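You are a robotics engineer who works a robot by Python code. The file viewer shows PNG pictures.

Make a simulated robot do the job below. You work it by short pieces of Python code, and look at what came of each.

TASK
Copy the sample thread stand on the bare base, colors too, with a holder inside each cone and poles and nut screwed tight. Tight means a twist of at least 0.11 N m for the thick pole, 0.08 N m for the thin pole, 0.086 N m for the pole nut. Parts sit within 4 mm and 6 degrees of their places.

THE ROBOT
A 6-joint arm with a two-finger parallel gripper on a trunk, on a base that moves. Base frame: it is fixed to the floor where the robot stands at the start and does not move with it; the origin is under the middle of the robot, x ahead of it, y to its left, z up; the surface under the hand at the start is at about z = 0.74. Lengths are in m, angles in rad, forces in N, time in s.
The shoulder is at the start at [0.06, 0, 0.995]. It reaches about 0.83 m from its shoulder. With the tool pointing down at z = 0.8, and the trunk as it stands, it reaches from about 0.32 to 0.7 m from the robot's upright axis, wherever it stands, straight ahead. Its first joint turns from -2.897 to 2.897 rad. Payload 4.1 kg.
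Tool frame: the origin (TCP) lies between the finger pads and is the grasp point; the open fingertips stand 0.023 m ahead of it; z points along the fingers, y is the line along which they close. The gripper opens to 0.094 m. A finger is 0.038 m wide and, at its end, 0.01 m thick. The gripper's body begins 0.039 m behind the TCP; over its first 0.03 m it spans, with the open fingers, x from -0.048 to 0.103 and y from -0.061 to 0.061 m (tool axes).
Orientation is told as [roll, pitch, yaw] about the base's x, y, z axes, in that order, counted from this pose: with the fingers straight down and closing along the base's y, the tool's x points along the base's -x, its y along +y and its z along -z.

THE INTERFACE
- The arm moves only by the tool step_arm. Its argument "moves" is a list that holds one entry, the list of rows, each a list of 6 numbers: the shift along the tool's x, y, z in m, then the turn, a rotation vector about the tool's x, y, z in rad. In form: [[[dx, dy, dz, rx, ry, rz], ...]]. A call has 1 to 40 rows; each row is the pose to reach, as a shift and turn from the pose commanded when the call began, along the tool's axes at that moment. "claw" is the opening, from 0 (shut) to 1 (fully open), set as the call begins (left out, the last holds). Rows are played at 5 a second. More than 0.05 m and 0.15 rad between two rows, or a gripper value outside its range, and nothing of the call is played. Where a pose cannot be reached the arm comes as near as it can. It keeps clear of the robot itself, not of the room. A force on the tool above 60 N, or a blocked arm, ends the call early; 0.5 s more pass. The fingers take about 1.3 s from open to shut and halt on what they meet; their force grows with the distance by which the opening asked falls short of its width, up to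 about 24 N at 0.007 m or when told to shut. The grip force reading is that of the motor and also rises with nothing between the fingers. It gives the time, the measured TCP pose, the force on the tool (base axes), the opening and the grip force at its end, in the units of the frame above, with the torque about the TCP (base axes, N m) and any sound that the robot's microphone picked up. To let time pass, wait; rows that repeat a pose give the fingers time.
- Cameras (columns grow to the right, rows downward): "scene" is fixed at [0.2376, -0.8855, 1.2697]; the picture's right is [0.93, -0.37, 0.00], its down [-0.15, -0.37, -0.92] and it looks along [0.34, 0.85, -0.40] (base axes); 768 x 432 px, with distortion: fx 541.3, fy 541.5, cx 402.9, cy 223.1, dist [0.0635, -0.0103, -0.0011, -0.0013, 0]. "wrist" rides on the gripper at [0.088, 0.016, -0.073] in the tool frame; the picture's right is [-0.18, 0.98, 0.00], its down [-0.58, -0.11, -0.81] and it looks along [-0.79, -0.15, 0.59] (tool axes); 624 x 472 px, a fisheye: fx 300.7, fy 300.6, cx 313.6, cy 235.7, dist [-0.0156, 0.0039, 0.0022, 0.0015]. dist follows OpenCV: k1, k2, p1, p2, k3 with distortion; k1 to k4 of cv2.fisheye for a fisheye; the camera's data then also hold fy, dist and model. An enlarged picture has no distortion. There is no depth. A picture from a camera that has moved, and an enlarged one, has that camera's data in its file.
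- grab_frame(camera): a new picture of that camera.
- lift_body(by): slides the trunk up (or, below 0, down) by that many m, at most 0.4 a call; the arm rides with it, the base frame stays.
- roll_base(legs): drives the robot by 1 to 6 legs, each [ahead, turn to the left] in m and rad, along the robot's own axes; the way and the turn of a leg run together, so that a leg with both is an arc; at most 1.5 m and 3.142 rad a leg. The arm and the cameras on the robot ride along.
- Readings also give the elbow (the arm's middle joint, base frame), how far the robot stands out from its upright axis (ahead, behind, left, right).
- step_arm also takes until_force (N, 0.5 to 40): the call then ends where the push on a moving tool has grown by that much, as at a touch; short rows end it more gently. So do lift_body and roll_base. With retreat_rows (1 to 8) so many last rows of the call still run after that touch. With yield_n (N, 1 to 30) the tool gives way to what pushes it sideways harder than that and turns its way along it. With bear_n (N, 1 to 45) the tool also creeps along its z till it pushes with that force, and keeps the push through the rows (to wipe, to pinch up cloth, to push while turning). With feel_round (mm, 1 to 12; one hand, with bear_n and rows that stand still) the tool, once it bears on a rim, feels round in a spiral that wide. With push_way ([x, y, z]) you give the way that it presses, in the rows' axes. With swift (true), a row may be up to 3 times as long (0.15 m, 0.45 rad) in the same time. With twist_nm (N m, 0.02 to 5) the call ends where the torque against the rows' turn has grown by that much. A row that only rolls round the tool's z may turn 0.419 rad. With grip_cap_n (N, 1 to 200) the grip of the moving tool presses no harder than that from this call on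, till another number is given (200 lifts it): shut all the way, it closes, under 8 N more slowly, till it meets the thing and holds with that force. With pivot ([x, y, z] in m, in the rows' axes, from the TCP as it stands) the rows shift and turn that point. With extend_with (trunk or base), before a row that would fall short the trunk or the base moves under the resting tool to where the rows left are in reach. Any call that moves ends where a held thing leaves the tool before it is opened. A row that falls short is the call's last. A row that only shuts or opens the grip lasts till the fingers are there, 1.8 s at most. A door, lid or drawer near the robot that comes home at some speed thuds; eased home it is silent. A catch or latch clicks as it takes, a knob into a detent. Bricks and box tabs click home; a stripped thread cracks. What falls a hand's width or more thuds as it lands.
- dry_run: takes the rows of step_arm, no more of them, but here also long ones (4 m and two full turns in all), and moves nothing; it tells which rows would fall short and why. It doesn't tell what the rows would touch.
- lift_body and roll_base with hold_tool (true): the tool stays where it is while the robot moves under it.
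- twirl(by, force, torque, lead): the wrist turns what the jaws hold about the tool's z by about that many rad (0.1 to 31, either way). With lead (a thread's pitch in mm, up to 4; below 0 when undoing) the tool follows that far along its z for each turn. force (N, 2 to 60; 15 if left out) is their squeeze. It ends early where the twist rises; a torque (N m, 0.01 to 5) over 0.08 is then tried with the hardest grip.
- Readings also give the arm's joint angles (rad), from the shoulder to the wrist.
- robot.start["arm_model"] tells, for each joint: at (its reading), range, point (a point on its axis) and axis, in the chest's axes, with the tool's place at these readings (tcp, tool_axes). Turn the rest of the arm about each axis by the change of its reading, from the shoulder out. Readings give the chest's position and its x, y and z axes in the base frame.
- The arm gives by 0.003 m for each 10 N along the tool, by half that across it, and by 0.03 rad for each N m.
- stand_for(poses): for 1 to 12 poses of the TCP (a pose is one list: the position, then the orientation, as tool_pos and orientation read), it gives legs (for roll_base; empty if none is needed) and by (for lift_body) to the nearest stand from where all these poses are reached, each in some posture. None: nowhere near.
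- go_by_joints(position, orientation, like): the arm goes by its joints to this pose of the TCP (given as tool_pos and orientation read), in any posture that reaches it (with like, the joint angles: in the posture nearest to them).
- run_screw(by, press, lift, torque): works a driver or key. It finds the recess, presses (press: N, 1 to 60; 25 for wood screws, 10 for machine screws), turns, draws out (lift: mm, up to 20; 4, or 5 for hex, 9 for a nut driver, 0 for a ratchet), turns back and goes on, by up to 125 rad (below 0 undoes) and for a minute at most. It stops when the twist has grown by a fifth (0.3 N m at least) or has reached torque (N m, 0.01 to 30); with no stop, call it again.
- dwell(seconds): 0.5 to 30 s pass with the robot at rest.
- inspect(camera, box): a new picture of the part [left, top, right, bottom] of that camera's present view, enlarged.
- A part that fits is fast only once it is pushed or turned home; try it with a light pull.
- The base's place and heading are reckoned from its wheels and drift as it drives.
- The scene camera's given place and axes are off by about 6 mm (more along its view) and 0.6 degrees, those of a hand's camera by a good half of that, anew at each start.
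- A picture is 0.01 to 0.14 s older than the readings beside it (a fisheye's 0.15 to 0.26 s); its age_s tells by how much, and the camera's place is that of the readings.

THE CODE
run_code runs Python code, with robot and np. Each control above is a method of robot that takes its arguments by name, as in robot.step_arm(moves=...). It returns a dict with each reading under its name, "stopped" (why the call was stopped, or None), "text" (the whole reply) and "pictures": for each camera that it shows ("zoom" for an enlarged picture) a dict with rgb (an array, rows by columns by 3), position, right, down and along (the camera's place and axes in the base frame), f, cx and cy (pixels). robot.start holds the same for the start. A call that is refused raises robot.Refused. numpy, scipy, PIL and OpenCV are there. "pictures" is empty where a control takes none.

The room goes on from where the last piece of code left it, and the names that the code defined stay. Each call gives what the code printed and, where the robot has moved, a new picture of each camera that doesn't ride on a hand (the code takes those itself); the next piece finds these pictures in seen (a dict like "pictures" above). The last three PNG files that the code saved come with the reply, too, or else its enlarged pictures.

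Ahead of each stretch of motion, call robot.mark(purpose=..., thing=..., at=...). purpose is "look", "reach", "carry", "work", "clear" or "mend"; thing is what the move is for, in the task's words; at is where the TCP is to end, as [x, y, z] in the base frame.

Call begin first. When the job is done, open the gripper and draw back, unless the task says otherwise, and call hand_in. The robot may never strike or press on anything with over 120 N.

Request:
begin()

```text
The code runs in /workdir/runs/start0.
time_s: 0.0
tool_pos: [0.4125, -0.1214, 1.0815]
orientation: [0.001, -0.001, 0.0]
ft_force: [-0.4, -0.2, -0.2]
ft_torque: [0.01, -0.01, 0.02]
opening: 0.0938
finger_force: 0.0
joint angles: [0.332, 0.005, 0.0, 1.82, 0.0, 1.318, -0.332]
elbow: [0.098, -0.0129, 1.3096]
trunk travel left (down, up): [-0.425, 0.165]
robot x, y, heading: [-0.0016, -0.001, 0.0]
stands out: [0.46, 0.255, 0.279, 0.268]
chest position: [0.0006, -0.0002, 0.995]
chest axes: [[1.0, 0.0, 0.0], [0.0, 1.0, 0.0], [0.0, 0.0, 1.0]]
at 0 s; pictures: scene
```

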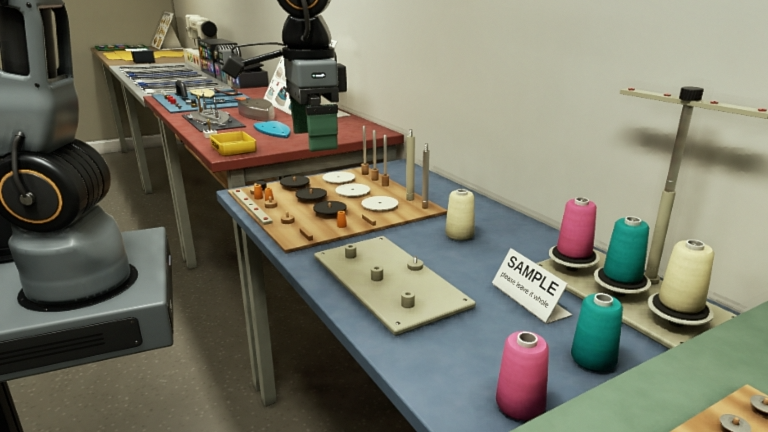

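```python
from PIL import Image
import cv2, json
print(robot.start.keys())
print(robot.start['arm_model'])
def save(p,name): Image.fromarray(p['rgb']).save(name)
r=robot.inspect(camera='scene',box=[220,110,460,260]); save(r['pictures']['zoom'],'a.png')
print({k:v for k,v in r['pictures']['zoom'].items() if k!='rgb'}, r['pictures']['zoom']['rgb'].shape)
r=robot.inspect(camera='scene',box=[500,70,768,360]); save(r['pictures']['zoom'],'b.png')
r=robot.grab_frame(camera='wrist'); save(r['pictures']['wrist'],'c.png')
print({k:v for k,v in r['pictures']['wrist'].items() if k!='rgb'})
```

```text
dict_keys(['stopped', 'text', 'time_s', 'tool_pos', 'orientation', 'ft_force', 'ft_torque', 'opening', 'finger_force', 'joint angles', 'elbow', 'trunk travel left (down, up)', 'robot x, y, heading', 'stands out', 'chest position', 'chest axes', 'pictures', 'arm_model'])
{'at': [0.33179, 0.00454, 0.0, 1.81985, -0.00017, 1.3172, -0.33179], 'range': [[-2.86234, 2.86234], [-1.46608, 2.05949], [0.0, 0.0], [0.03491, 2.56563], [-2.86234, 2.86234], [-2.00713, 2.00713], [-3.00197, 3.00197]], 'point': [[0.06, 0.0, -0.1608], [0.06, 0.0, 0.0001], [0.0604, -0.0002, 0.0937], [0.0956, -0.0123, 0.3121], [0.2029, -0.0493, 0.3201], [0.4125, -0.1215, 0.2626], [0.4125, -0.1215, 0.1926]], 'axis': [[0.0, 0.0, -1.0], [0.3257, 0.9455, 0.0], [0.0, 0.0, 0.0], [0.3257, 0.9455, 0.0], [0.9152, -0.3153, -0.251], [0.3257, 0.9455, -0.0001], [0.0, -0.0001, -1.0]], 'slides': [False, False, False, False, False, False, False], 'tcp': [0.4125, -0.1215, 0.0856], 'tool_axes': [[-1.0, 0.0, 0.0], [0.0, 1.0, -0.0001], [0.0, -0.0001, -1.0]]}
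{'position': array([ 0.2376, -0.8855,  1.2697]), 'right': array([ 0.9286, -0.3712,  0.    ]), 'down': array([-0.1494, -0.3738, -0.9154]), 'along': array([ 0.3398,  0.85  , -0.4025]), 'f': 1575.9, 'cx': 564.9, 'cy': 327.8, 'age_s': 0.103} (435, 768, 3)
{'position': array([ 0.3245, -0.1041,  1.1544]), 'right': array([1.831e-01, 9.831e-01, 4.000e-04]), 'down': array([ 0.5825, -0.1088,  0.8055]), 'along': array([ 0.7919, -0.1472, -0.5926]), 'f': 300.7, 'cx': 313.6, 'cy': 235.7, 'fy': 300.6, 'dist': array([-0.0156,  0.0039,  0.0022,  0.0015]), 'model': 'fisheye', 'age_s': 0.205}
at 0 s; pictures: a.png, b.png, c.png
```

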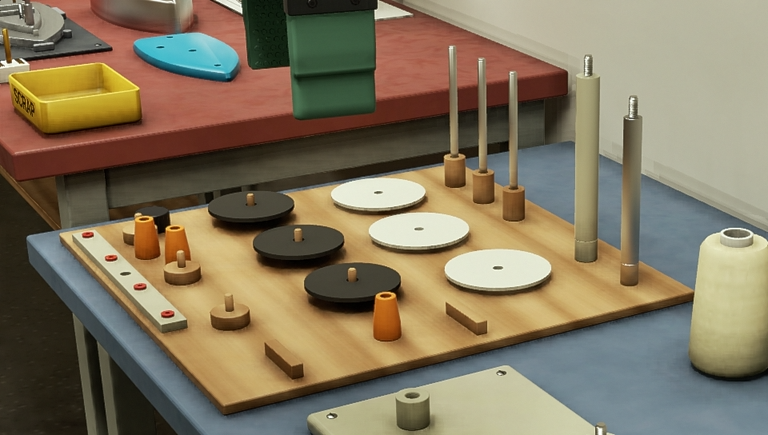

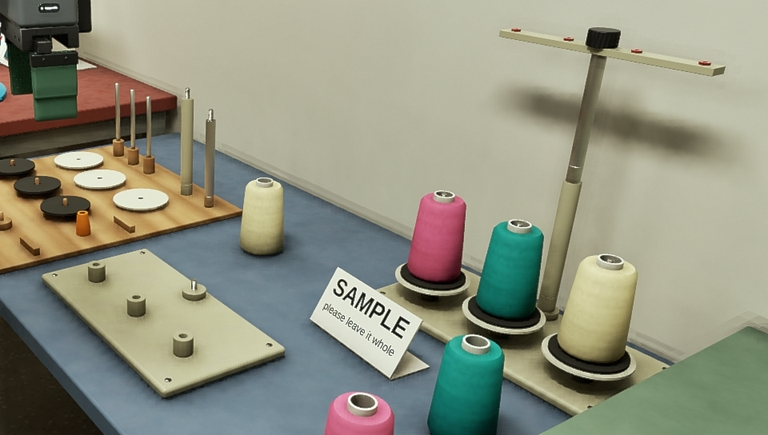

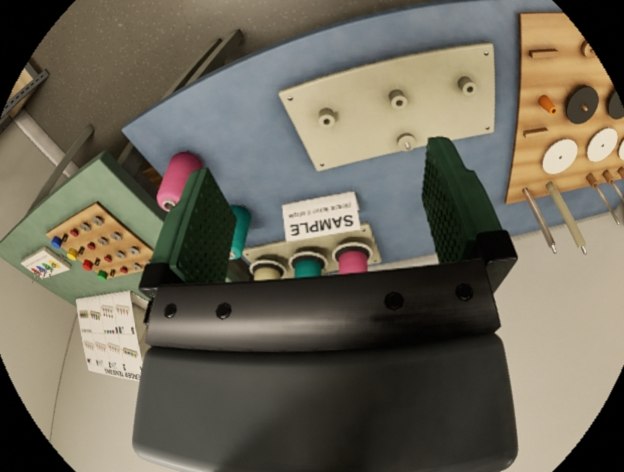

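```python
def zoom(cam,box,name):
    r=robot.inspect(camera=cam,box=box); p=r['pictures']['zoom']; save(p,name); return p
z1=zoom('scene',[535,185,665,305],'a.png')
z2=zoom('scene',[620,220,750,350],'b.png')
z3=zoom('scene',[610,70,768,210],'c.png')
```

```text
at 0 s; pictures: a.png, b.png, c.png
```

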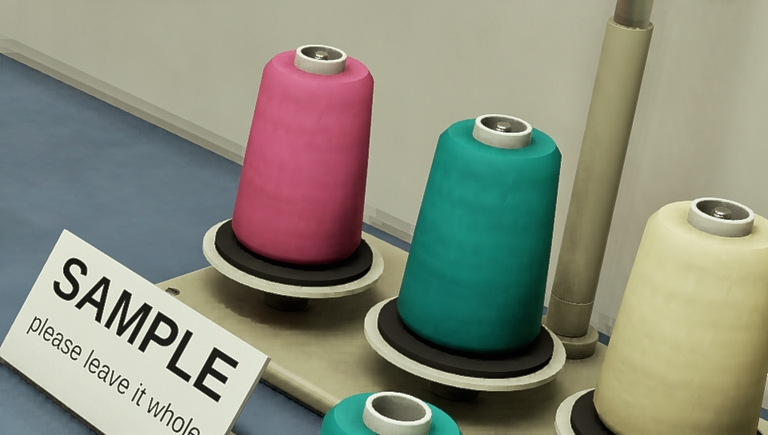

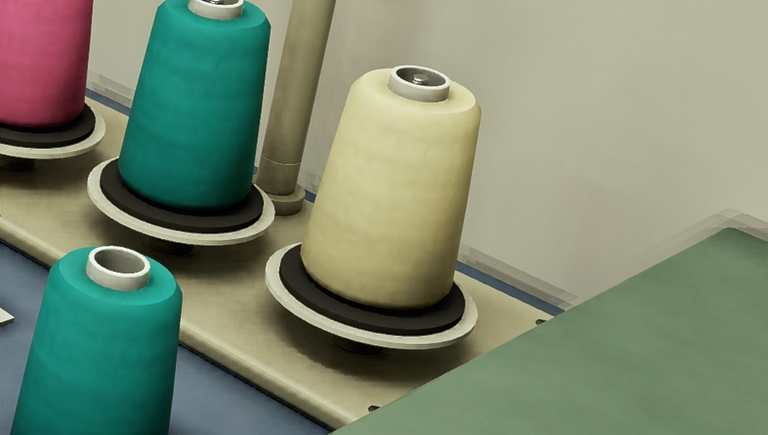

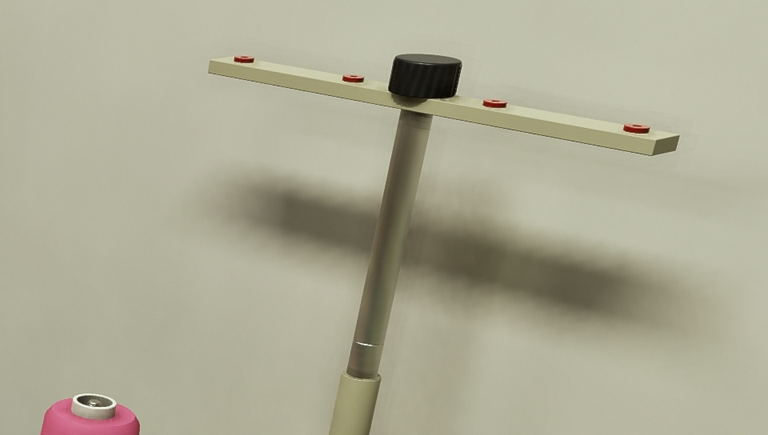

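```python
z4=zoom('scene',[222,165,350,255],'a.png')
z5=zoom('scene',[320,115,455,235],'b.png')
z6=zoom('scene',[305,230,485,340],'c.png')
```

```text
at 0 s; pictures: a.png, b.png, c.png
```

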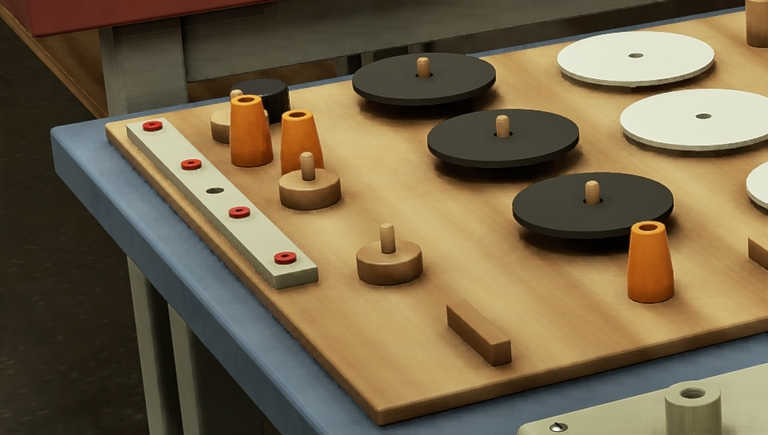

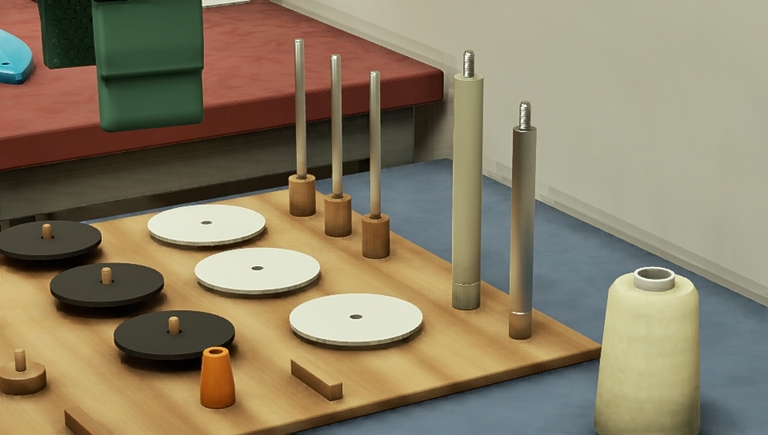

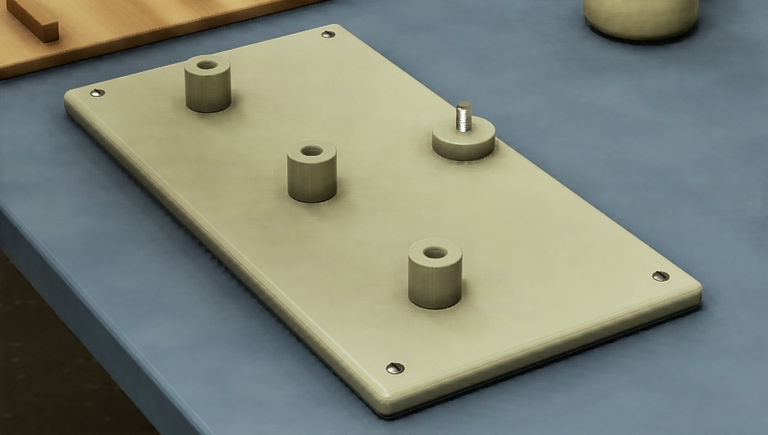

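```python
w1=zoom('wrist',[270,30,510,190],'a.png')
w2=zoom('wrist',[490,10,624,260],'b.png')
w3=zoom('wrist',[150,140,400,290],'c.png')
for w in (w1,w2,w3): print({k:v for k,v in w.items() if k!='rgb'}, w['rgb'].shape)
print({k:v for k,v in robot.start['pictures']['scene'].items() if k!='rgb'})
```

```text
{'position': array([ 0.3245, -0.1041,  1.1544]), 'right': array([1.831e-01, 9.831e-01, 4.000e-04]), 'down': array([ 0.5825, -0.1088,  0.8055]), 'along': array([ 0.7919, -0.1472, -0.5926]), 'f': 542.8, 'cx': 95.4, 'cy': 630.5, 'age_s': 0.205} (624, 624, 3)
{'position': array([ 0.3245, -0.1041,  1.1544]), 'right': array([1.831e-01, 9.831e-01, 4.000e-04]), 'down': array([ 0.5825, -0.1088,  0.8055]), 'along': array([ 0.7919, -0.1472, -0.5926]), 'f': 273.8, 'cx': 36.6, 'cy': 587.1, 'age_s': 0.205} (624, 624, 3)
{'position': array([ 0.3245, -0.1041,  1.1544]), 'right': array([1.831e-01, 9.831e-01, 4.000e-04]), 'down': array([ 0.5825, -0.1088,  0.8055]), 'along': array([ 0.7919, -0.1472, -0.5926]), 'f': 662.5, 'cx': 420.2, 'cy': 367.0, 'age_s': 0.205} (624, 624, 3)
{'position': array([ 0.2376, -0.8855,  1.2697]), 'right': array([ 0.9286, -0.3712,  0.    ]), 'down': array([-0.1494, -0.3738, -0.9154]), 'along': array([ 0.3398,  0.85  , -0.4025]), 'f': 541.3, 'cx': 402.9, 'cy': 223.1, 'fy': 541.5, 'dist': array([ 0.0635, -0.0103, -0.0011, -0.0013,  0.    ]), 'model': 'radial', 'age_s': 0.103}
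at 0 s; pictures: a.png, b.png, c.png
```

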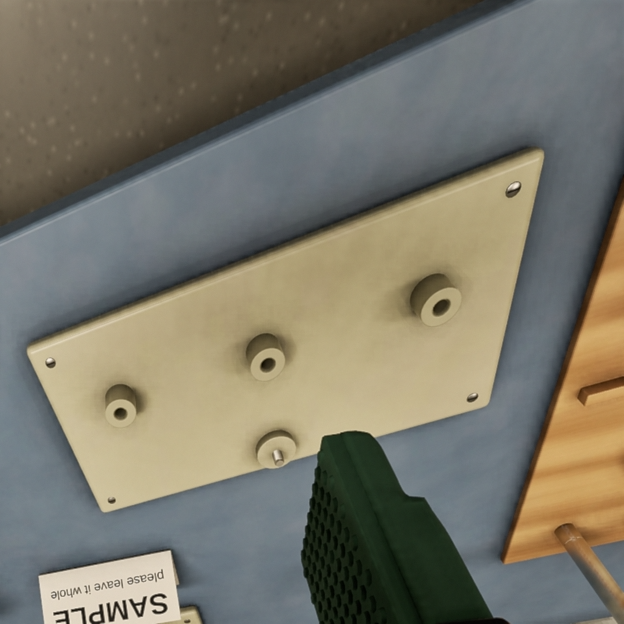

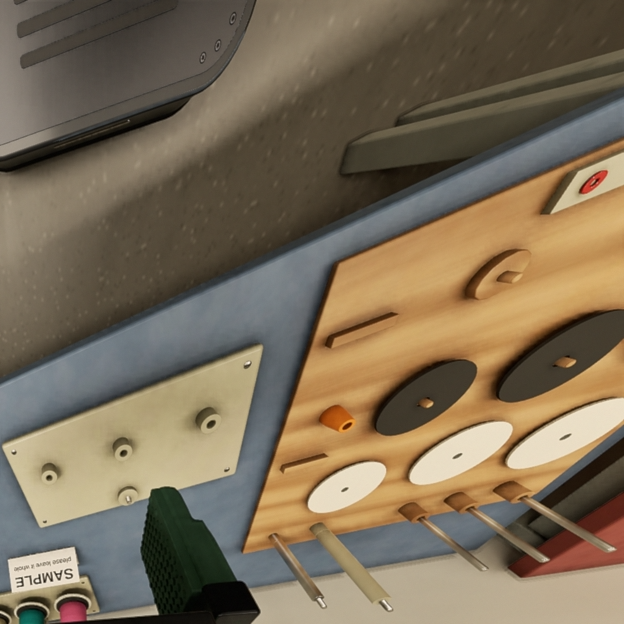

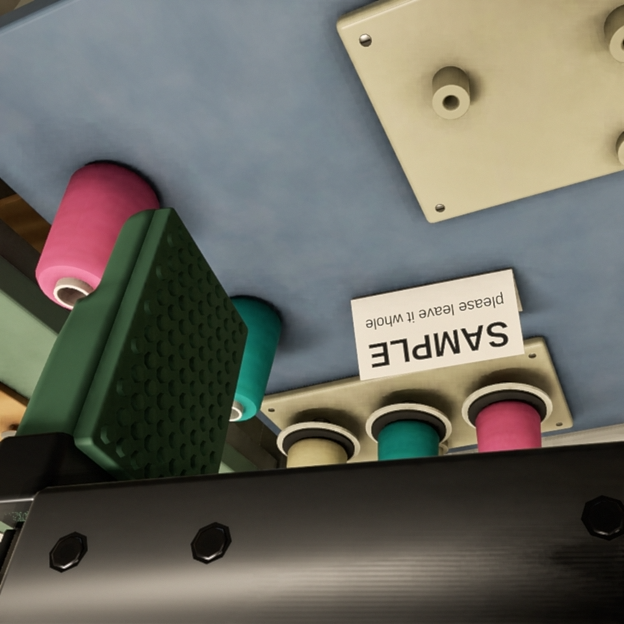

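```python
from scipy.spatial.transform import Rotation as Rot
from scipy.optimize import least_squares
def camR(p): return np.array([p['right'],p['down'],p['along']],float)
def ray(p,u,v):
    fy=p.get('fy',p['f'])
    x=(u-p['cx'])/p['f']; y=(v-p['cy'])/fy
    if 'dist' in p and p.get('model')=='fisheye':
        k=p['dist']; td=np.hypot(x,y); t=td
        for _ in range(20): t=td/(1+k[0]*t**2+k[1]*t**4+k[2]*t**6+k[3]*t**8)
        d=np.array([np.sin(t)*x/max(td,1e-9),np.sin(t)*y/max(td,1e-9),np.cos(t)])
    elif 'dist' in p:
        K=np.array([[p['f'],0,p['cx']],[0,fy,p['cy']],[0,0,1]])
        q=cv2.undistortPoints(np.array([[[u,v]]],float),K,np.array(p['dist'],float))[0,0]
        d=np.array([q[0],q[1],1])
    else: d=np.array([x,y,1.])
    d=camR(p).T@d
    return np.array(p['position'],float),d/np.linalg.norm(d)
def proj(p,X):
    X=np.atleast_2d(X); c=(X-np.array(p['position']))@camR(p).T
    fy=p.get('fy',p['f'])
    if 'dist' in p and p.get('model')=='fisheye':
        k=p['dist']; r=np.hypot(c[:,0],c[:,1]); t=np.arctan2(r,c[:,2]); td=t*(1+k[0]*t**2+k[1]*t**4+k[2]*t**6+k[3]*t**8)
        x=td*c[:,0]/np.maximum(r,1e-12); y=td*c[:,1]/np.maximum(r,1e-12)
    elif 'dist' in p:
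        k=p['dist']; a=c[:,0]/c[:,2]; b=c[:,1]/c[:,2]; r2=a*a+b*b; g=1+k[0]*r2+k[1]*r2**2+k[4]*r2**3
        x=a*g+2*k[2]*a*b+k[3]*(r2+2*a*a); y=b*g+k[2]*(r2+2*b*b)+2*k[3]*a*b
    else: x=c[:,0]/c[:,2]; y=c[:,1]/c[:,2]
    return np.stack([p['f']*x+p['cx'],fy*y+p['cy']],1)
def onz(p,u,v,z):
    o,d=ray(p,u,v); return o+d*(z-o[2])/d[2]
def tri(obs):
    A=np.zeros((3,3)); b=np.zeros(3); rs=[]
    for p,u,v in obs:
        o,d=ray(p,u,v); M=np.eye(3)-np.outer(d,d); A+=M; b+=M@o; rs.append((o,M))
    X=np.linalg.solve(A,b)
    return X,[round(float(np.linalg.norm(M@(X-o))),4) for o,M in rs]
np.set_printoptions(precision=4,suppress=True,linewidth=160)
for n,a,b in [('s1',(207,64),(442,306)),('s2',(311,150),(268,365)),('s3',(435,252),(120,413)),('stud',(464,104),(279,462)),
   ('scr1',(97,93),(513,189)),('scr2',(328,34),(472,398)),('scr3',(660,276),(111,500)),('scr4',(394,368),(50,362))]:
    print(n,*tri([(z6,*a),(w1,*b)]))
za=zoom('scene',[350,185,410,220],'a.png')
zb=zoom('scene',[640,285,725,335],'b.png')
zc=zoom('scene',[235,170,300,215],'c.png')
```

```text
s1 [0.5141 0.0852 0.7796] [0.0054, 0.0054]
s2 [ 0.5338 -0.0213  0.7787] [0.0052, 0.0052]
s3 [ 0.5534 -0.1283  0.7768] [0.0041, 0.0041]
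stud [ 0.6181 -0.0076  0.7805] [0.004, 0.004]
scr1 [0.4638 0.1173 0.7569] [0.0066, 0.0066]
scr2 [0.5995 0.1389 0.7592] [0.0059, 0.0059]
scr3 [ 0.6537 -0.1511  0.7546] [0.0038, 0.0038]
scr4 [ 0.5165 -0.1745  0.7543] [0.0046, 0.0046]
at 0 s; pictures: a.png, b.png, c.png
```

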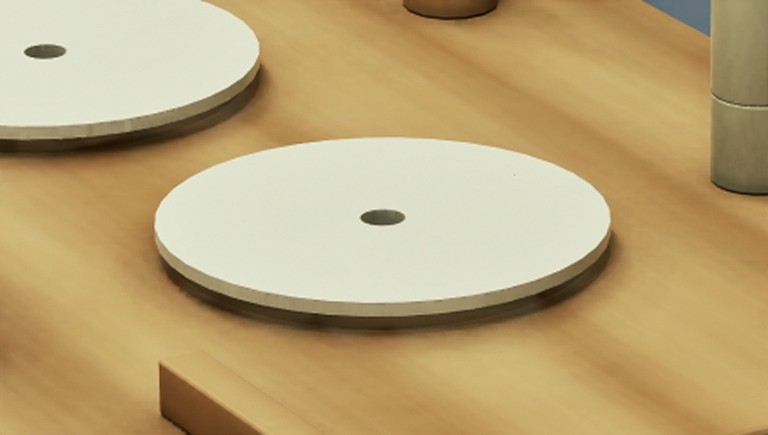

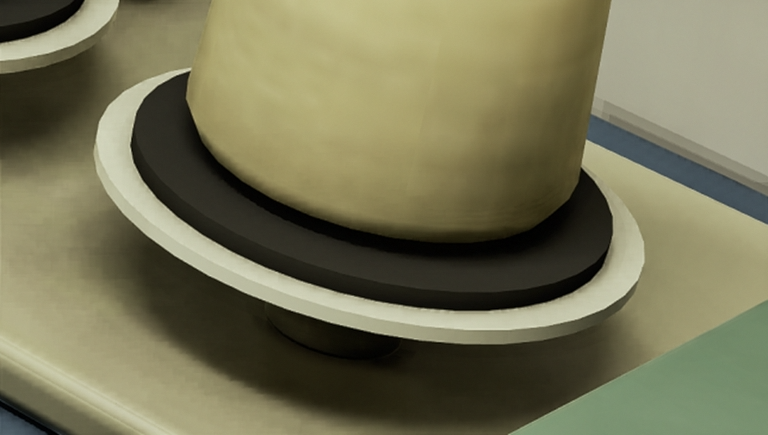

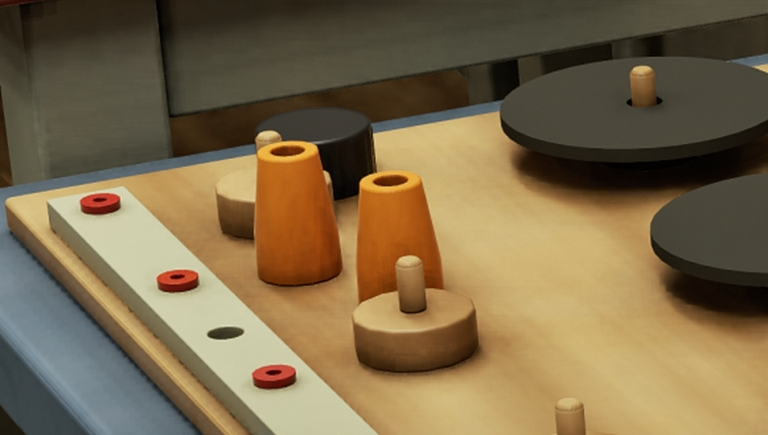

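```python
sc=robot.start['pictures']['scene']
for n,a,b in [('thin top',(z5,525,103),(w2,323,606)),('thick top',(z5,468,52),(w2,389,609)),('sp3 top',(z5,375,72),(w2,485,569)),('sp2 top',(z5,335,56),(w2,546,560)),('sp1 top',(z5,299,40),(w2,612,549)),
  ('dish3',(z5,356,316),(w2,345,489)),('dish2',(z5,257,268),(w2,457,456)),('dish1',(z5,206,222),(w2,566,437)),
  ('pad3peg',(z5,174,318),(w2,428,404)),('holder3',(z5,216,351),(w2,347,425)),('boardcorner',(z4,380,415),(w2,337,263)),('boardcorner2',(z5,602,345),(w2,243,552)),('eye',(z4,285,256),(w2,595,181))]:
    print(n,*tri([a,b]))
print('table edge',onz(sc,218,192,0.74),onz(sc,420,425,0.74))
print('cones',onz(sc,460,234,0.74),onz(sc,595,360,0.74),onz(sc,521,405,0.74))
for n,u,v in [('nut',262,110),('h1',251,158),('h2',303,172),('h3',651,294),('bar0',140,128),('bar1',298,278),('barhole',215,195)]:
    print(n,onz(z4,u,v,0.75))
for n,u,v in [('p1',423,78),('p2',503,136),('p3',592,203)]:
    print(n,onz(z4,u,v,0.765))
za=zoom('scene',[0,0,384,432],'a.png')
zb=zoom('scene',[470,270,768,432],'b.png')
zc=zoom('scene',[395,120,445,215],'c.png')
```

```text
thin top [0.7602 0.2683 0.9235] [0.0022, 0.0022]
thick top [0.7456 0.3314 0.9448] [0.0025, 0.0025]
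sp3 top [0.7238 0.4552 0.9049] [0.0043, 0.0043]
sp2 top [0.7107 0.5069 0.907 ] [0.0052, 0.0052]
sp1 top [0.6996 0.561  0.9078] [0.0048, 0.0048]
dish3 [0.6652 0.3321 0.7656] [0.0058, 0.0058]
dish2 [0.6293 0.4482 0.7678] [0.0072, 0.0072]
dish1 [0.6224 0.5622 0.7693] [0.0079, 0.0079]
pad3peg [0.5353 0.3289 0.7835] [0.0061, 0.0061]
holder3 [0.5402 0.2434 0.7914] [0.0056, 0.0056]
boardcorner [0.3975 0.1749 0.7474] [0.0067, 0.0067]
boardcorner2 [0.812  0.2437 0.7534] [0.0035, 0.0035]
eye [0.3837 0.3422 0.7594] [0.0074, 0.0074]
table edge [0.2888 0.6212 0.74  ] [ 0.4618 -0.3854  0.74  ]
cones [0.7847 0.1254 0.74  ] [ 0.7648 -0.3608  0.74  ] [ 0.6052 -0.4026  0.74  ]
nut [0.4001 0.5864 0.75  ]
h1 [0.3829 0.5102 0.75  ]
h2 [0.4061 0.4781 0.75  ]
h3 [0.5369 0.2504 0.75  ]
bar0 [0.3313 0.5818 0.75  ]
bar1 [0.3805 0.3338 0.75  ]
barhole [0.3572 0.4615 0.75  ]
p1 [0.4902 0.5643 0.765 ]
p2 [0.5115 0.4528 0.765 ]
p3 [0.5317 0.3397 0.765 ]
at 0 s; pictures: a.png, b.png, c.png
```

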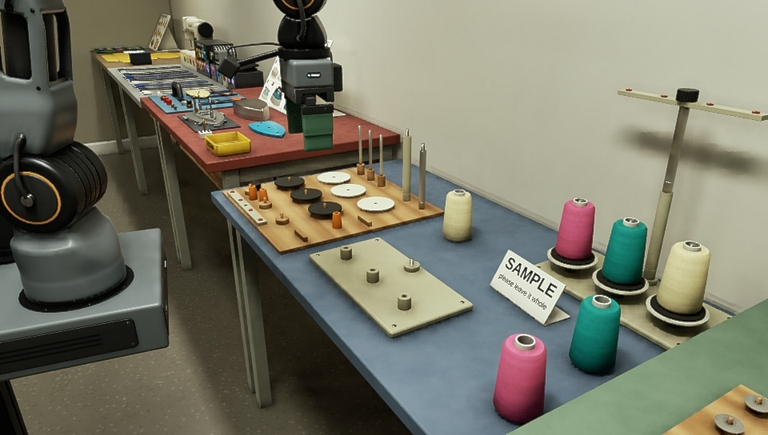

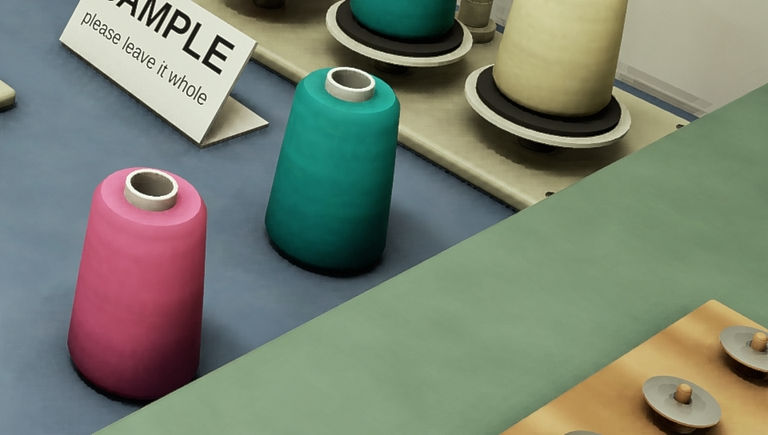

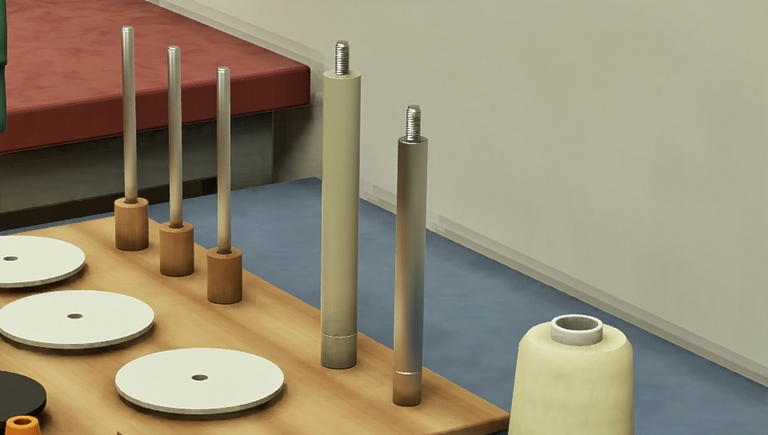

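```python
for z in (0.834,):
    print('plat',onz(sc,163,227,z),onz(sc,168,300,z),onz(sc,0,345,z),onz(sc,78,285,z))
print('plat bottom', [onz(sc,172,345,z) for z in (0.74,0.76,0.78)])
print('leg',onz(sc,268,404,0.0),onz(sc,253,392,0))
print('green table', onz(sc,515,430,0.8),onz(sc,767,305,0.8),onz(sc,515,430,0.74),onz(sc,767,305,0.74))
P=lambda x,y,z,yaw=0.0:[x,y,z,0,0,yaw]
A=[P(0.70,0.561,0.89,0.6),P(0.70,0.561,0.95,0.6),P(0.553,-0.128,0.83),P(0.514,0.085,0.83),P(0.618,-0.008,1.12),P(0.357,0.46,0.775,0.17),P(0.7456,0.33,0.92),P(0.785,0.125,0.83),P(0.622,0.562,0.78)]
print(robot.stand_for(poses=A)['text'])
B=[P(0.765,-0.36,0.84),P(0.605,-0.40,0.84),P(0.553,-0.128,0.88),P(0.514,0.085,0.88),P(0.514,0.085,1.0),P(0.618,-0.008,1.12),P(0.357,0.46,0.775,0.17),P(0.76,0.268,0.90),P(0.40,0.586,0.78),P(0.785,0.125,0.83)]
print(robot.stand_for(poses=B)['text'])
print(robot.stand_for(poses=A+B[:2])['text'])
```

```text
plat [0.1659 0.1895 0.834 ] [ 0.1731 -0.1007  0.834 ] [-0.0233 -0.1366  0.834 ] [ 0.0465 -0.0008  0.834 ]
plat bottom [array([ 0.1645, -0.0786,  0.74  ]), array([ 0.1673, -0.1091,  0.76  ]), array([ 0.17  , -0.1395,  0.78  ])]
leg [0.3484 0.5867 0.    ] [0.3106 0.664  0.    ]
green table [ 0.5348 -0.4889  0.8   ] [ 1.0475 -0.4047  0.8   ] [ 0.5727 -0.4383  0.74  ] [ 1.151  -0.3433  0.74  ]
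legs: [[0.0, 0.785], [0.3182, 0.0], [0.0, -1.047]]
by: 0.1
legs: None
by: None
legs: None
by: None
at 0 s; pictures: scene
```

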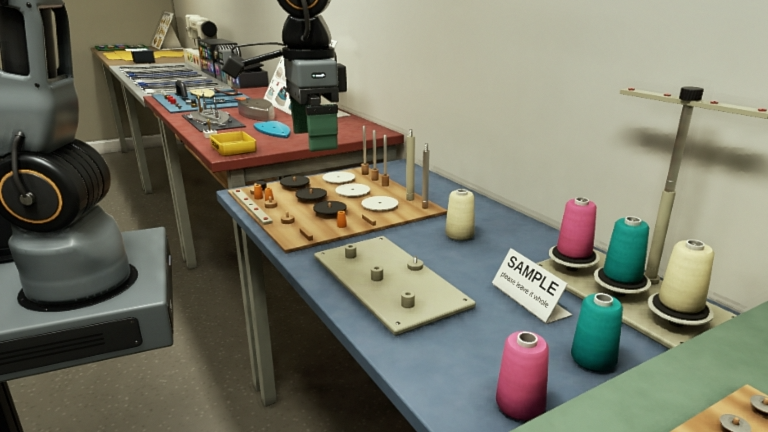

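```python
AM=robot.start['arm_model']
q_at=np.array(AM['at']); PT=np.array(AM['point']); AX=np.array(AM['axis']); RNG=np.array(AM['range'])
R0=np.diag([-1.,1,-1])
def fk(q):
    R=np.eye(3); t=np.zeros(3)
    for i in range(7):
        if i==2: continue
        a=AX[i]/np.linalg.norm(AX[i]); Ri=Rot.from_rotvec(a*(q[i]-q_at[i])).as_matrix()
        t=t+R@(PT[i]-Ri@PT[i]); R=R@Ri
    return R@np.array(AM['tcp'])+t, R@np.array(AM['tool_axes']).T
def ori2R(o): return Rot.from_euler('xyz',o).as_matrix()@R0
def R2ori(R): return Rot.from_matrix(R@R0).as_euler('xyz')
def Rz(a): return Rot.from_euler('z',a).as_matrix()
L1=np.linalg.norm(PT[3]-PT[1]); L2=np.linalg.norm(PT[5]-PT[3]); print(L1,L2)
idx=[0,1,3,4,5,6]
def ik(p,R,stand=(0,0,0,0.995),q0=None):
    x,y,h,zc=stand
    pc=Rz(-h)@(np.array(p)-[x,y,zc]); Rc=Rz(-h)@R
    if q0 is None:
        q0=q_at.copy(); q0[0]=-np.arctan2(pc[1],pc[0]-0.06); q0[6]=np.clip(-q0[0]-R2ori(Rc)[2],-2.9,2.9)
    def res(v):
        q=np.zeros(7); q[idx]=v; a,b=fk(q)
        return np.r_[a-pc,0.2*Rot.from_matrix(b@Rc.T).as_rotvec()]
    s=least_squares(res,np.clip(np.array(q0)[idx],RNG[idx,0]+1e-3,RNG[idx,1]-1e-3),bounds=(RNG[idx,0],RNG[idx,1]))
    q=np.zeros(7); q[idx]=s.x
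    return q,float(np.linalg.norm(s.fun))
for z in (0.78,0.83,0.9,1.0,1.13):
  for zc in (0.995,1.06,1.12,1.16):
    ok=[r for r in np.arange(0.12,0.72,0.01) if ik([0.06+r,0,z],R0,(0,0,0,zc))[1]<3e-4]
    print(z,zc,round(min(ok),2),round(max(ok),2))
print('green', onz(w3,10,343,0.74), onz(w3,10,343,0.8))
wg=zoom('wrist',[40,110,200,260],'a.png')
```

```text
0.3142652542041515 0.338822224772815
0.78 0.995 0.26 0.65
0.78 1.06 0.24 0.64
0.78 1.12 0.2 0.63
0.78 1.16 0.16 0.62
0.83 0.995 0.26 0.65
0.83 1.06 0.25 0.65
0.83 1.12 0.23 0.64
0.83 1.16 0.21 0.63
0.9 0.995 0.25 0.64
0.9 1.06 0.26 0.65
0.9 1.12 0.26 0.65
0.9 1.16 0.25 0.64
1.0 0.995 0.18 0.62
1.0 1.06 0.23 0.64
1.0 1.12 0.25 0.65
1.0 1.16 0.26 0.65
1.13 0.995 0.12 0.57
1.13 1.06 0.12 0.6
1.13 1.12 0.18 0.62
1.13 1.16 0.21 0.63
green [ 0.7625 -0.6051  0.74  ] [ 0.6991 -0.5325  0.8   ]
at 0 s; pictures: a.png
```

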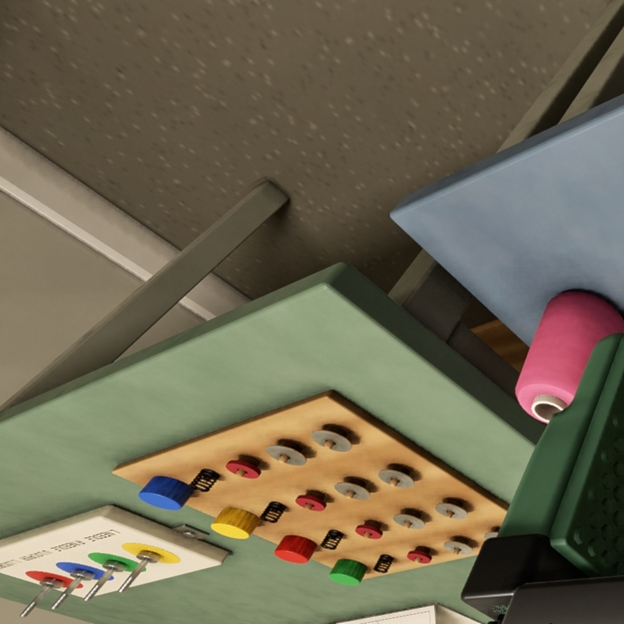

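```python
ang=np.radians(10.2); U=np.array([np.cos(ang),np.sin(ang),0]); V=np.array([-np.sin(ang),np.cos(ang),0])
uv=lambda p:np.array([p@U,p@V,p[2]])
for z in (0.76,0.8,0.83,0.86,0.89):
    print(z,uv(onz(wg,325,287,z)),uv(onz(sc,515,430,z)),uv(onz(sc,767,305,z)))
print('blue corner',uv(onz(wg,391,215,0.74)))
# sample: base screws
print('sample screw FL',*tri([(z1,172,291),(w3,532,354)]))
print('sample screw FR',*tri([(z2,375,408),(w3,272,409)]))
print('sample screw BR',uv(onz(z2,541,321,0.753)),uv(onz(z2,375,408,0.753)),uv(onz(z1,172,291,0.753)))
print('wrist', uv(onz(w3,532,354,0.753)),uv(onz(w3,272,409,0.753)),uv(onz(w3,559,424,0.753)))
print('pink top',*tri([(zb,152,183),(wg,548,407)]))
```

```text
0.76 [ 0.422  -0.6535  0.76  ] [ 0.4706 -0.5472  0.76  ] [ 1.0344 -0.5557  0.76  ]
0.8 [ 0.4097 -0.6034  0.8   ] [ 0.4397 -0.5759  0.8   ] [ 0.9593 -0.5838  0.8   ]
0.83 [ 0.4005 -0.5659  0.83  ] [ 0.4166 -0.5975  0.83  ] [ 0.9029 -0.6049  0.83  ]
0.86 [ 0.3913 -0.5284  0.86  ] [ 0.3934 -0.6191  0.86  ] [ 0.8466 -0.626   0.86  ]
0.89 [ 0.3821 -0.4908  0.89  ] [ 0.3702 -0.6406  0.89  ] [ 0.7902 -0.647   0.89  ]
blue corner [ 0.4029 -0.5686  0.74  ]
sample screw FL [ 0.8548 -0.0906  0.7539] [0.0023, 0.0023]
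sample screw FR [ 0.9119 -0.3832  0.7498] [0.0006, 0.0006]
sample screw BR [ 0.9627 -0.5416  0.753 ] [ 0.824  -0.5412  0.753 ] [ 0.8226 -0.2416  0.753 ]
wrist [ 0.8303 -0.2412  0.753 ] [ 0.8265 -0.5361  0.753 ] [ 0.9724 -0.2422  0.753 ]
pink top [ 0.608  -0.3973  0.8466] [0.0005, 0.0005]
at 0 s; pictures: none, as the robot has not moved
```

```python
def height_on_axis(p,u,v,xy):
    o,d=ray(p,u,v); t=((np.array(xy[:2])-o[:2])@d[:2])/(d[:2]@d[:2]); X=o+t*d
    return X[2], np.linalg.norm(X[:2]-xy[:2]), t
# bare base by the scene camera alone
for n,u_,v_,z in [('scr1',97,93,.753),('scr2',328,34,.753),('scr3',660,276,.753),('scr4',394,368,.753),('s1',207,64,.773),('s2',311,150,.773),('s3',435,252,.773),('studbase',464,128,.761)]:
    print(n,uv(onz(z6,u_,v_,z)))
pb=onz(z1,570,335,0.761); print('sample pole foot',uv(pb))
for n,p,u_,v_ in [('thick top',z1,631,22),('thick top',z3,361,376),('bar under',z3,416,109),('nut bottom',z3,424,92),('nut top',z3,427,60)]:
    print(n,height_on_axis(p,u_,v_,pb))
for z in (1.075,1.085,1.095):
    e=[uv(onz(z3,*q,z)) for q in [(244,58),(353,77),(495,102),(636,127)]]
    print(z,np.array(e)[:,:2].round(4).tolist(), np.degrees(np.arctan2(e[0][0]-e[3][0],e[0][1]-e[3][1])))
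print('loose bar eyes',[uv(onz(z4,*q,0.756)) for q in [(153,125),(191,163),(239,211),(285,256)]])
for n,p,u_,v_,vv in [('pink',z1,321,53,-0.284),('teal',z1,503,125,-0.392),('cream',z1,722,210,-0.5)]:
    xy=0.868*U+vv*V
    print(n,height_on_axis(p,u_,v_,xy))
za=zoom('scene',[565,190,605,215],'a.png')
zb2=zoom('scene',[670,80,715,110],'b.png')
zc2=zoom('scene',[395,250,435,275],'c.png')
```

```text
scr1 [0.4725 0.038  0.753 ]
scr2 [0.6129 0.0364 0.753 ]
scr3 [ 0.613 -0.265  0.753]
scr4 [ 0.4728 -0.2634  0.753 ]
s1 [0.52   0.0014 0.773 ]
s2 [ 0.5199 -0.1097  0.773 ]
s3 [ 0.52   -0.2213  0.773 ]
studbase [ 0.6076 -0.111   0.761 ]
sample pole foot [ 0.9521 -0.3974  0.761 ]
thick top (np.float64(0.9347775417821553), np.float64(0.0019570407952192496), np.float64(1.0697553587220252))
thick top (np.float64(0.9336607617584329), np.float64(0.0021567367556693706), np.float64(1.070105145595057))
bar under (np.float64(1.0842033957864012), np.float64(0.002441970368979663), np.float64(1.0327682854638653))
nut bottom (np.float64(1.0933385761926928), np.float64(0.0003540138904988009), np.float64(1.031169496729798))
nut top (np.float64(1.1098314726084468), np.float64(0.0020691210698143394), np.float64(1.0284750698450698))
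1.075 [[1.0487, -0.2164], [1.0496, -0.2931], [1.0501, -0.3818], [1.05, -0.4591]] -0.3225002542418535
1.085 [[0.9988, -0.2522], [0.9997, -0.3249], [1.0001, -0.4091], [1.0, -0.4825]] -0.32250025424180856
1.095 [[0.9488, -0.288], [0.9497, -0.3568], [0.9501, -0.4364], [0.9501, -0.5058]] -0.3225002542418463
loose bar eyes [array([0.4327, 0.4984, 0.756 ]), array([0.4327, 0.4286, 0.756 ]), array([0.4327, 0.3475, 0.756 ]), array([0.4332, 0.2774, 0.756 ])]
pink (np.float64(0.8986767304524221), np.float64(0.0013151119511891683), np.float64(1.0768712611292295))
teal (np.float64(0.8978540501665616), np.float64(0.0005314849475491475), np.float64(1.0178108400862915))
cream (np.float64(0.8978325035496713), np.float64(0.002667090620844084), np.float64(0.9669284885946267))
at 0 s; pictures: a.png, b.png, c.png
```

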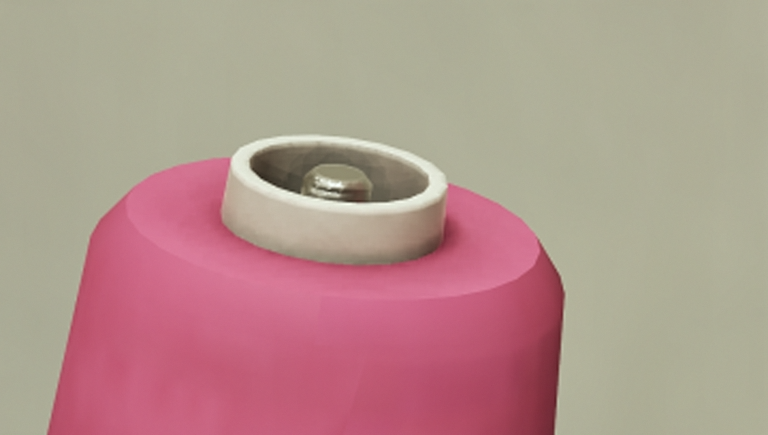

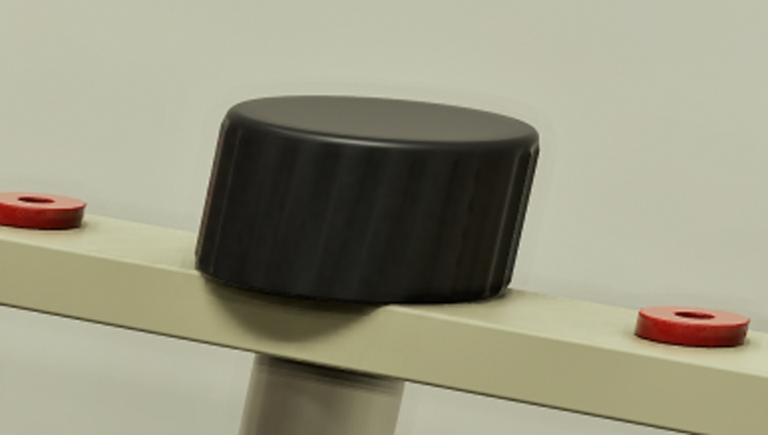

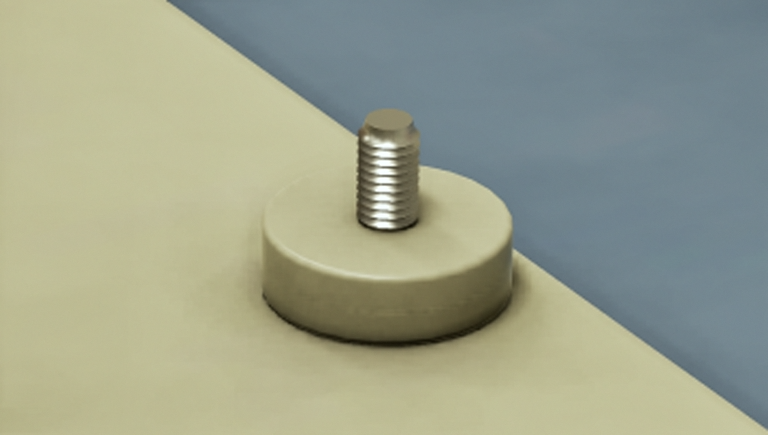

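```python
print(zc2['f'], np.linalg.norm(np.array([0.618,-0.008,0.77])-sc['position']))
q1=zoom('scene',[355,120,395,145],'a.png')
q2=zoom('scene',[355,162,400,190],'b.png')
q3=zoom('scene',[398,125,440,156],'c.png')
print(q1['f'],q2['f'],q3['f'])
```

```text
8477.5 1.0790785420904263
8477.5 8427.9 7625.3
at 0 s; pictures: a.png, b.png, c.png
```

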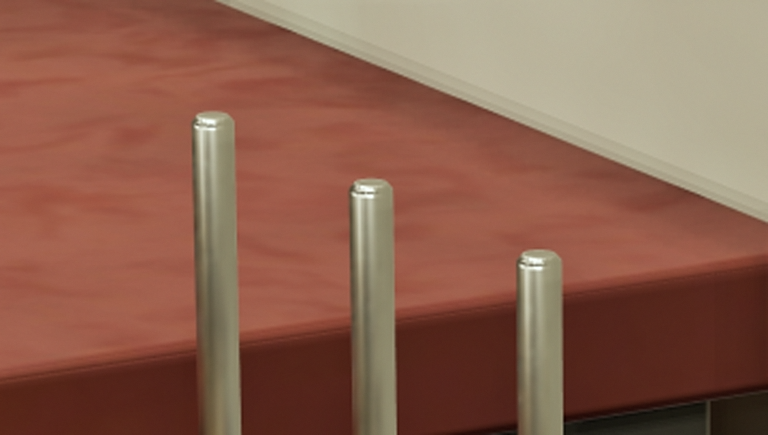

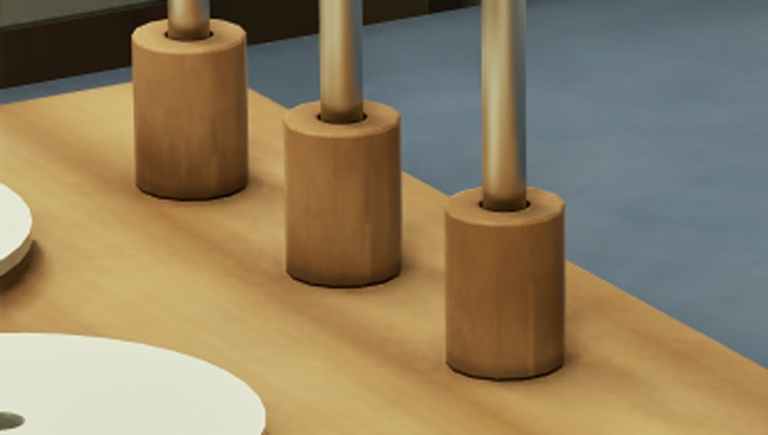

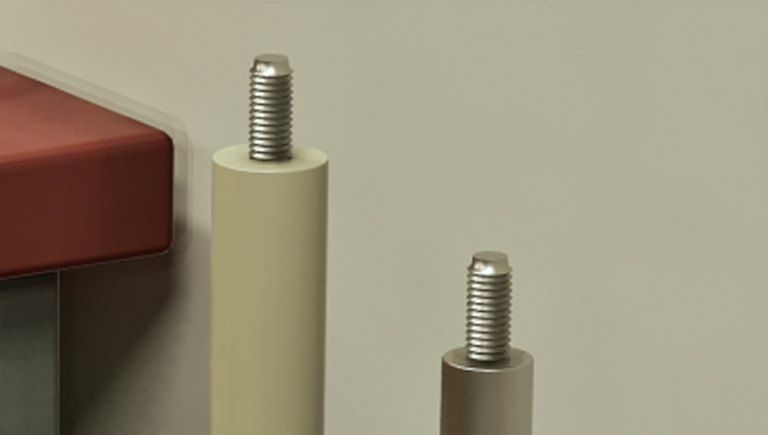

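```python
def rd(): return robot.grab_frame(camera='wrist')
r=rd(); print(r.keys()); print(r['text'])
def snap(full,X,cam='wrist',size=104):
    u,v=proj(full,X)[0]; H,W=full['rgb'].shape[:2]
    sx=size; sy=size if cam=='wrist' else size*9/16
    l=int(np.clip(u-sx/2,0,W-sx)); t=int(np.clip(v-sy/2,0,H-sy))
    return robot.inspect(camera=cam,box=[l,t,l+int(sx),t+int(sy)])['pictures']['zoom']
full0=r['pictures']['wrist']
G={'s1':[0.5141,0.0852,0.775],'s2':[0.5338,-0.0213,0.775],'s3':[0.5534,-0.1283,0.775],'stud':[0.618,-0.0076,0.775],'c1':[0.4638,0.1173,0.755],'c2':[0.5995,0.1389,0.755],'c3':[0.6537,-0.1511,0.755],'c4':[0.5165,-0.1745,0.755]}
V0={k:snap(full0,X) for k,X in G.items()}
fL=zoom('wrist',[140,150,260,300],'a.png'); fR=zoom('wrist',[410,125,530,280],'b.png')
save(V0['stud'],'c.png')
print(fL['f'],fR['f'],V0['stud']['f'])
print('dish dia',133/z5['f']*np.linalg.norm(np.array([0.665,0.332,0.765])-sc['position']),'pad',121/z5['f']*np.linalg.norm(np.array([0.533,0.335,0.765])-sc['position']))
```

```text
dict_keys(['stopped', 'text', 'taken', 'pictures'])
taken
1071.9 936.7 1413.6
dish dia 0.09359801122213565 pad 0.08317628173211497
at 0 s; pictures: a.png, b.png, c.png
```

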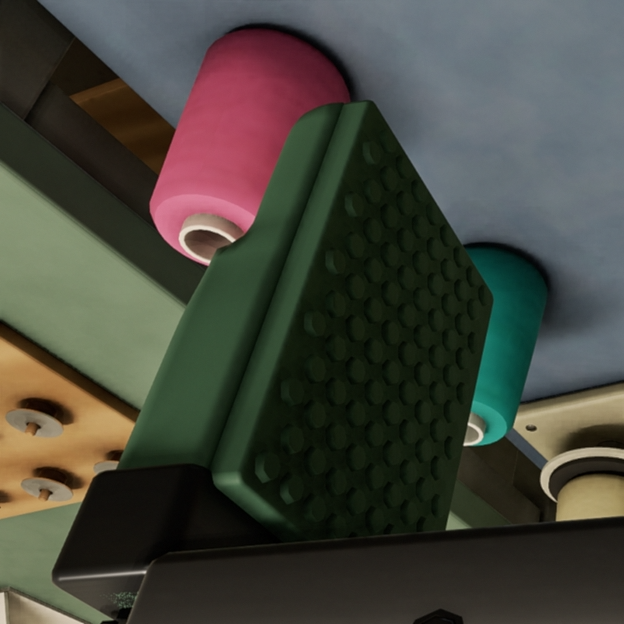

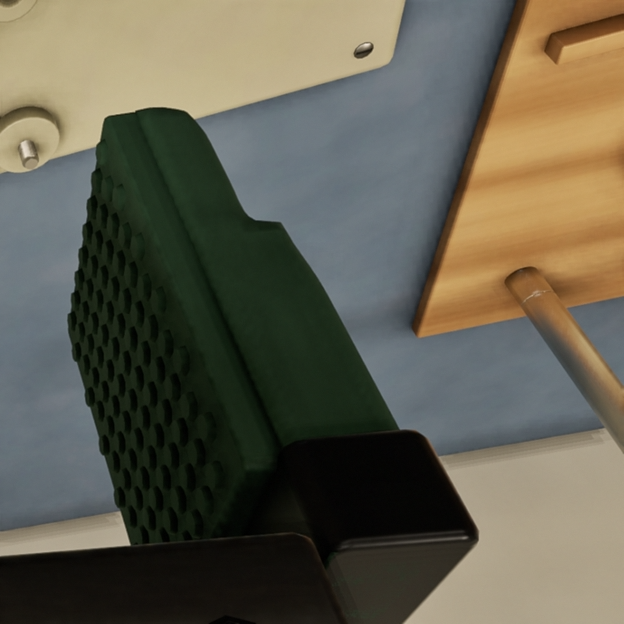

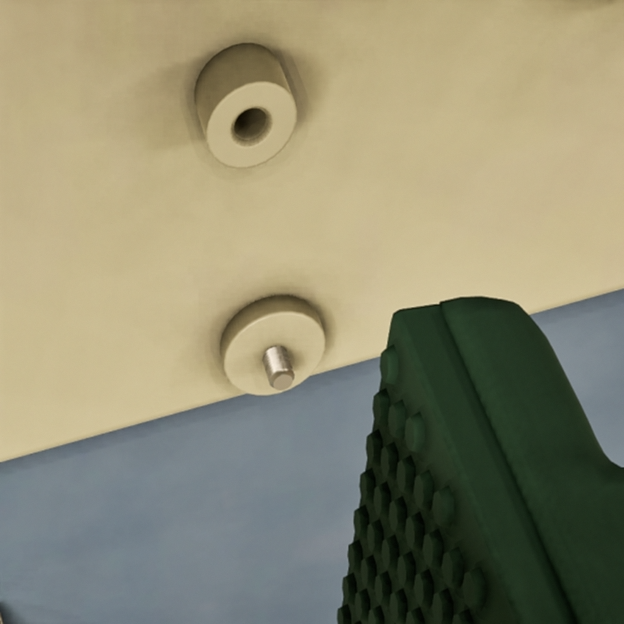

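```python
from scipy.ndimage import map_coordinates, gaussian_filter
from PIL import ImageDraw
def circ(c,r,n=90,a0=0,a1=2*np.pi):
    a=np.linspace(a0,a1,n,endpoint=False); return np.array(c)+r*np.stack([np.cos(a),np.sin(a),0*a],1)
def ortho(p,c,half,n=600,ax=None):
    ex,ey=(np.array([0,-1.,0]),np.array([-1.,0,0])) if ax is None else ax
    s=np.linspace(-half,half,n); gx,gy=np.meshgrid(s,s)
    X=np.array(c)+gx.reshape(-1,1)*ex+gy.reshape(-1,1)*ey
    q=proj(p,X).astype(np.float32)
    return cv2.remap(p['rgb'],q[:,0].reshape(n,n),q[:,1].reshape(n,n),cv2.INTER_CUBIC)
d3=zoom('scene',[350,185,410,220],'a.png')
for z in (0.76,0.765):
    L=onz(d3,154,220,z); R_=onz(d3,611,220,z); F=onz(d3,383,303,z); B=onz(d3,383,137,z); print(z,np.linalg.norm(L-R_),np.linalg.norm(F-B),onz(d3,382,217,z), np.linalg.norm(onz(d3,360,217,z)-onz(d3,405,217,z)))
for z in (0.765,):
    print('wrist dish3',np.linalg.norm(onz(w2,308,500,z)-onz(w2,386,474,z)),np.linalg.norm(onz(w2,368,462,z)-onz(w2,322,514,z)))
wd=snap(full0,[0.665,0.332,0.765]); 
Image.fromarray(ortho(wd,onz(w2,345,489,0.765),0.06)).save('b.png')
sd=zoom('scene',[590,260,660,305],'c.png')
```

```text
0.76 0.09398932680662264 0.09292128162392194 [0.6618 0.3347 0.76  ] 0.009265232912118133
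0.765 0.09306732046164909 0.09200975247320663 [0.6577 0.3227 0.765 ] 0.009174343831167409
wrist dish3 0.0948804709818815 0.09611304446781581
at 0 s; pictures: a.png, b.png, c.png
```

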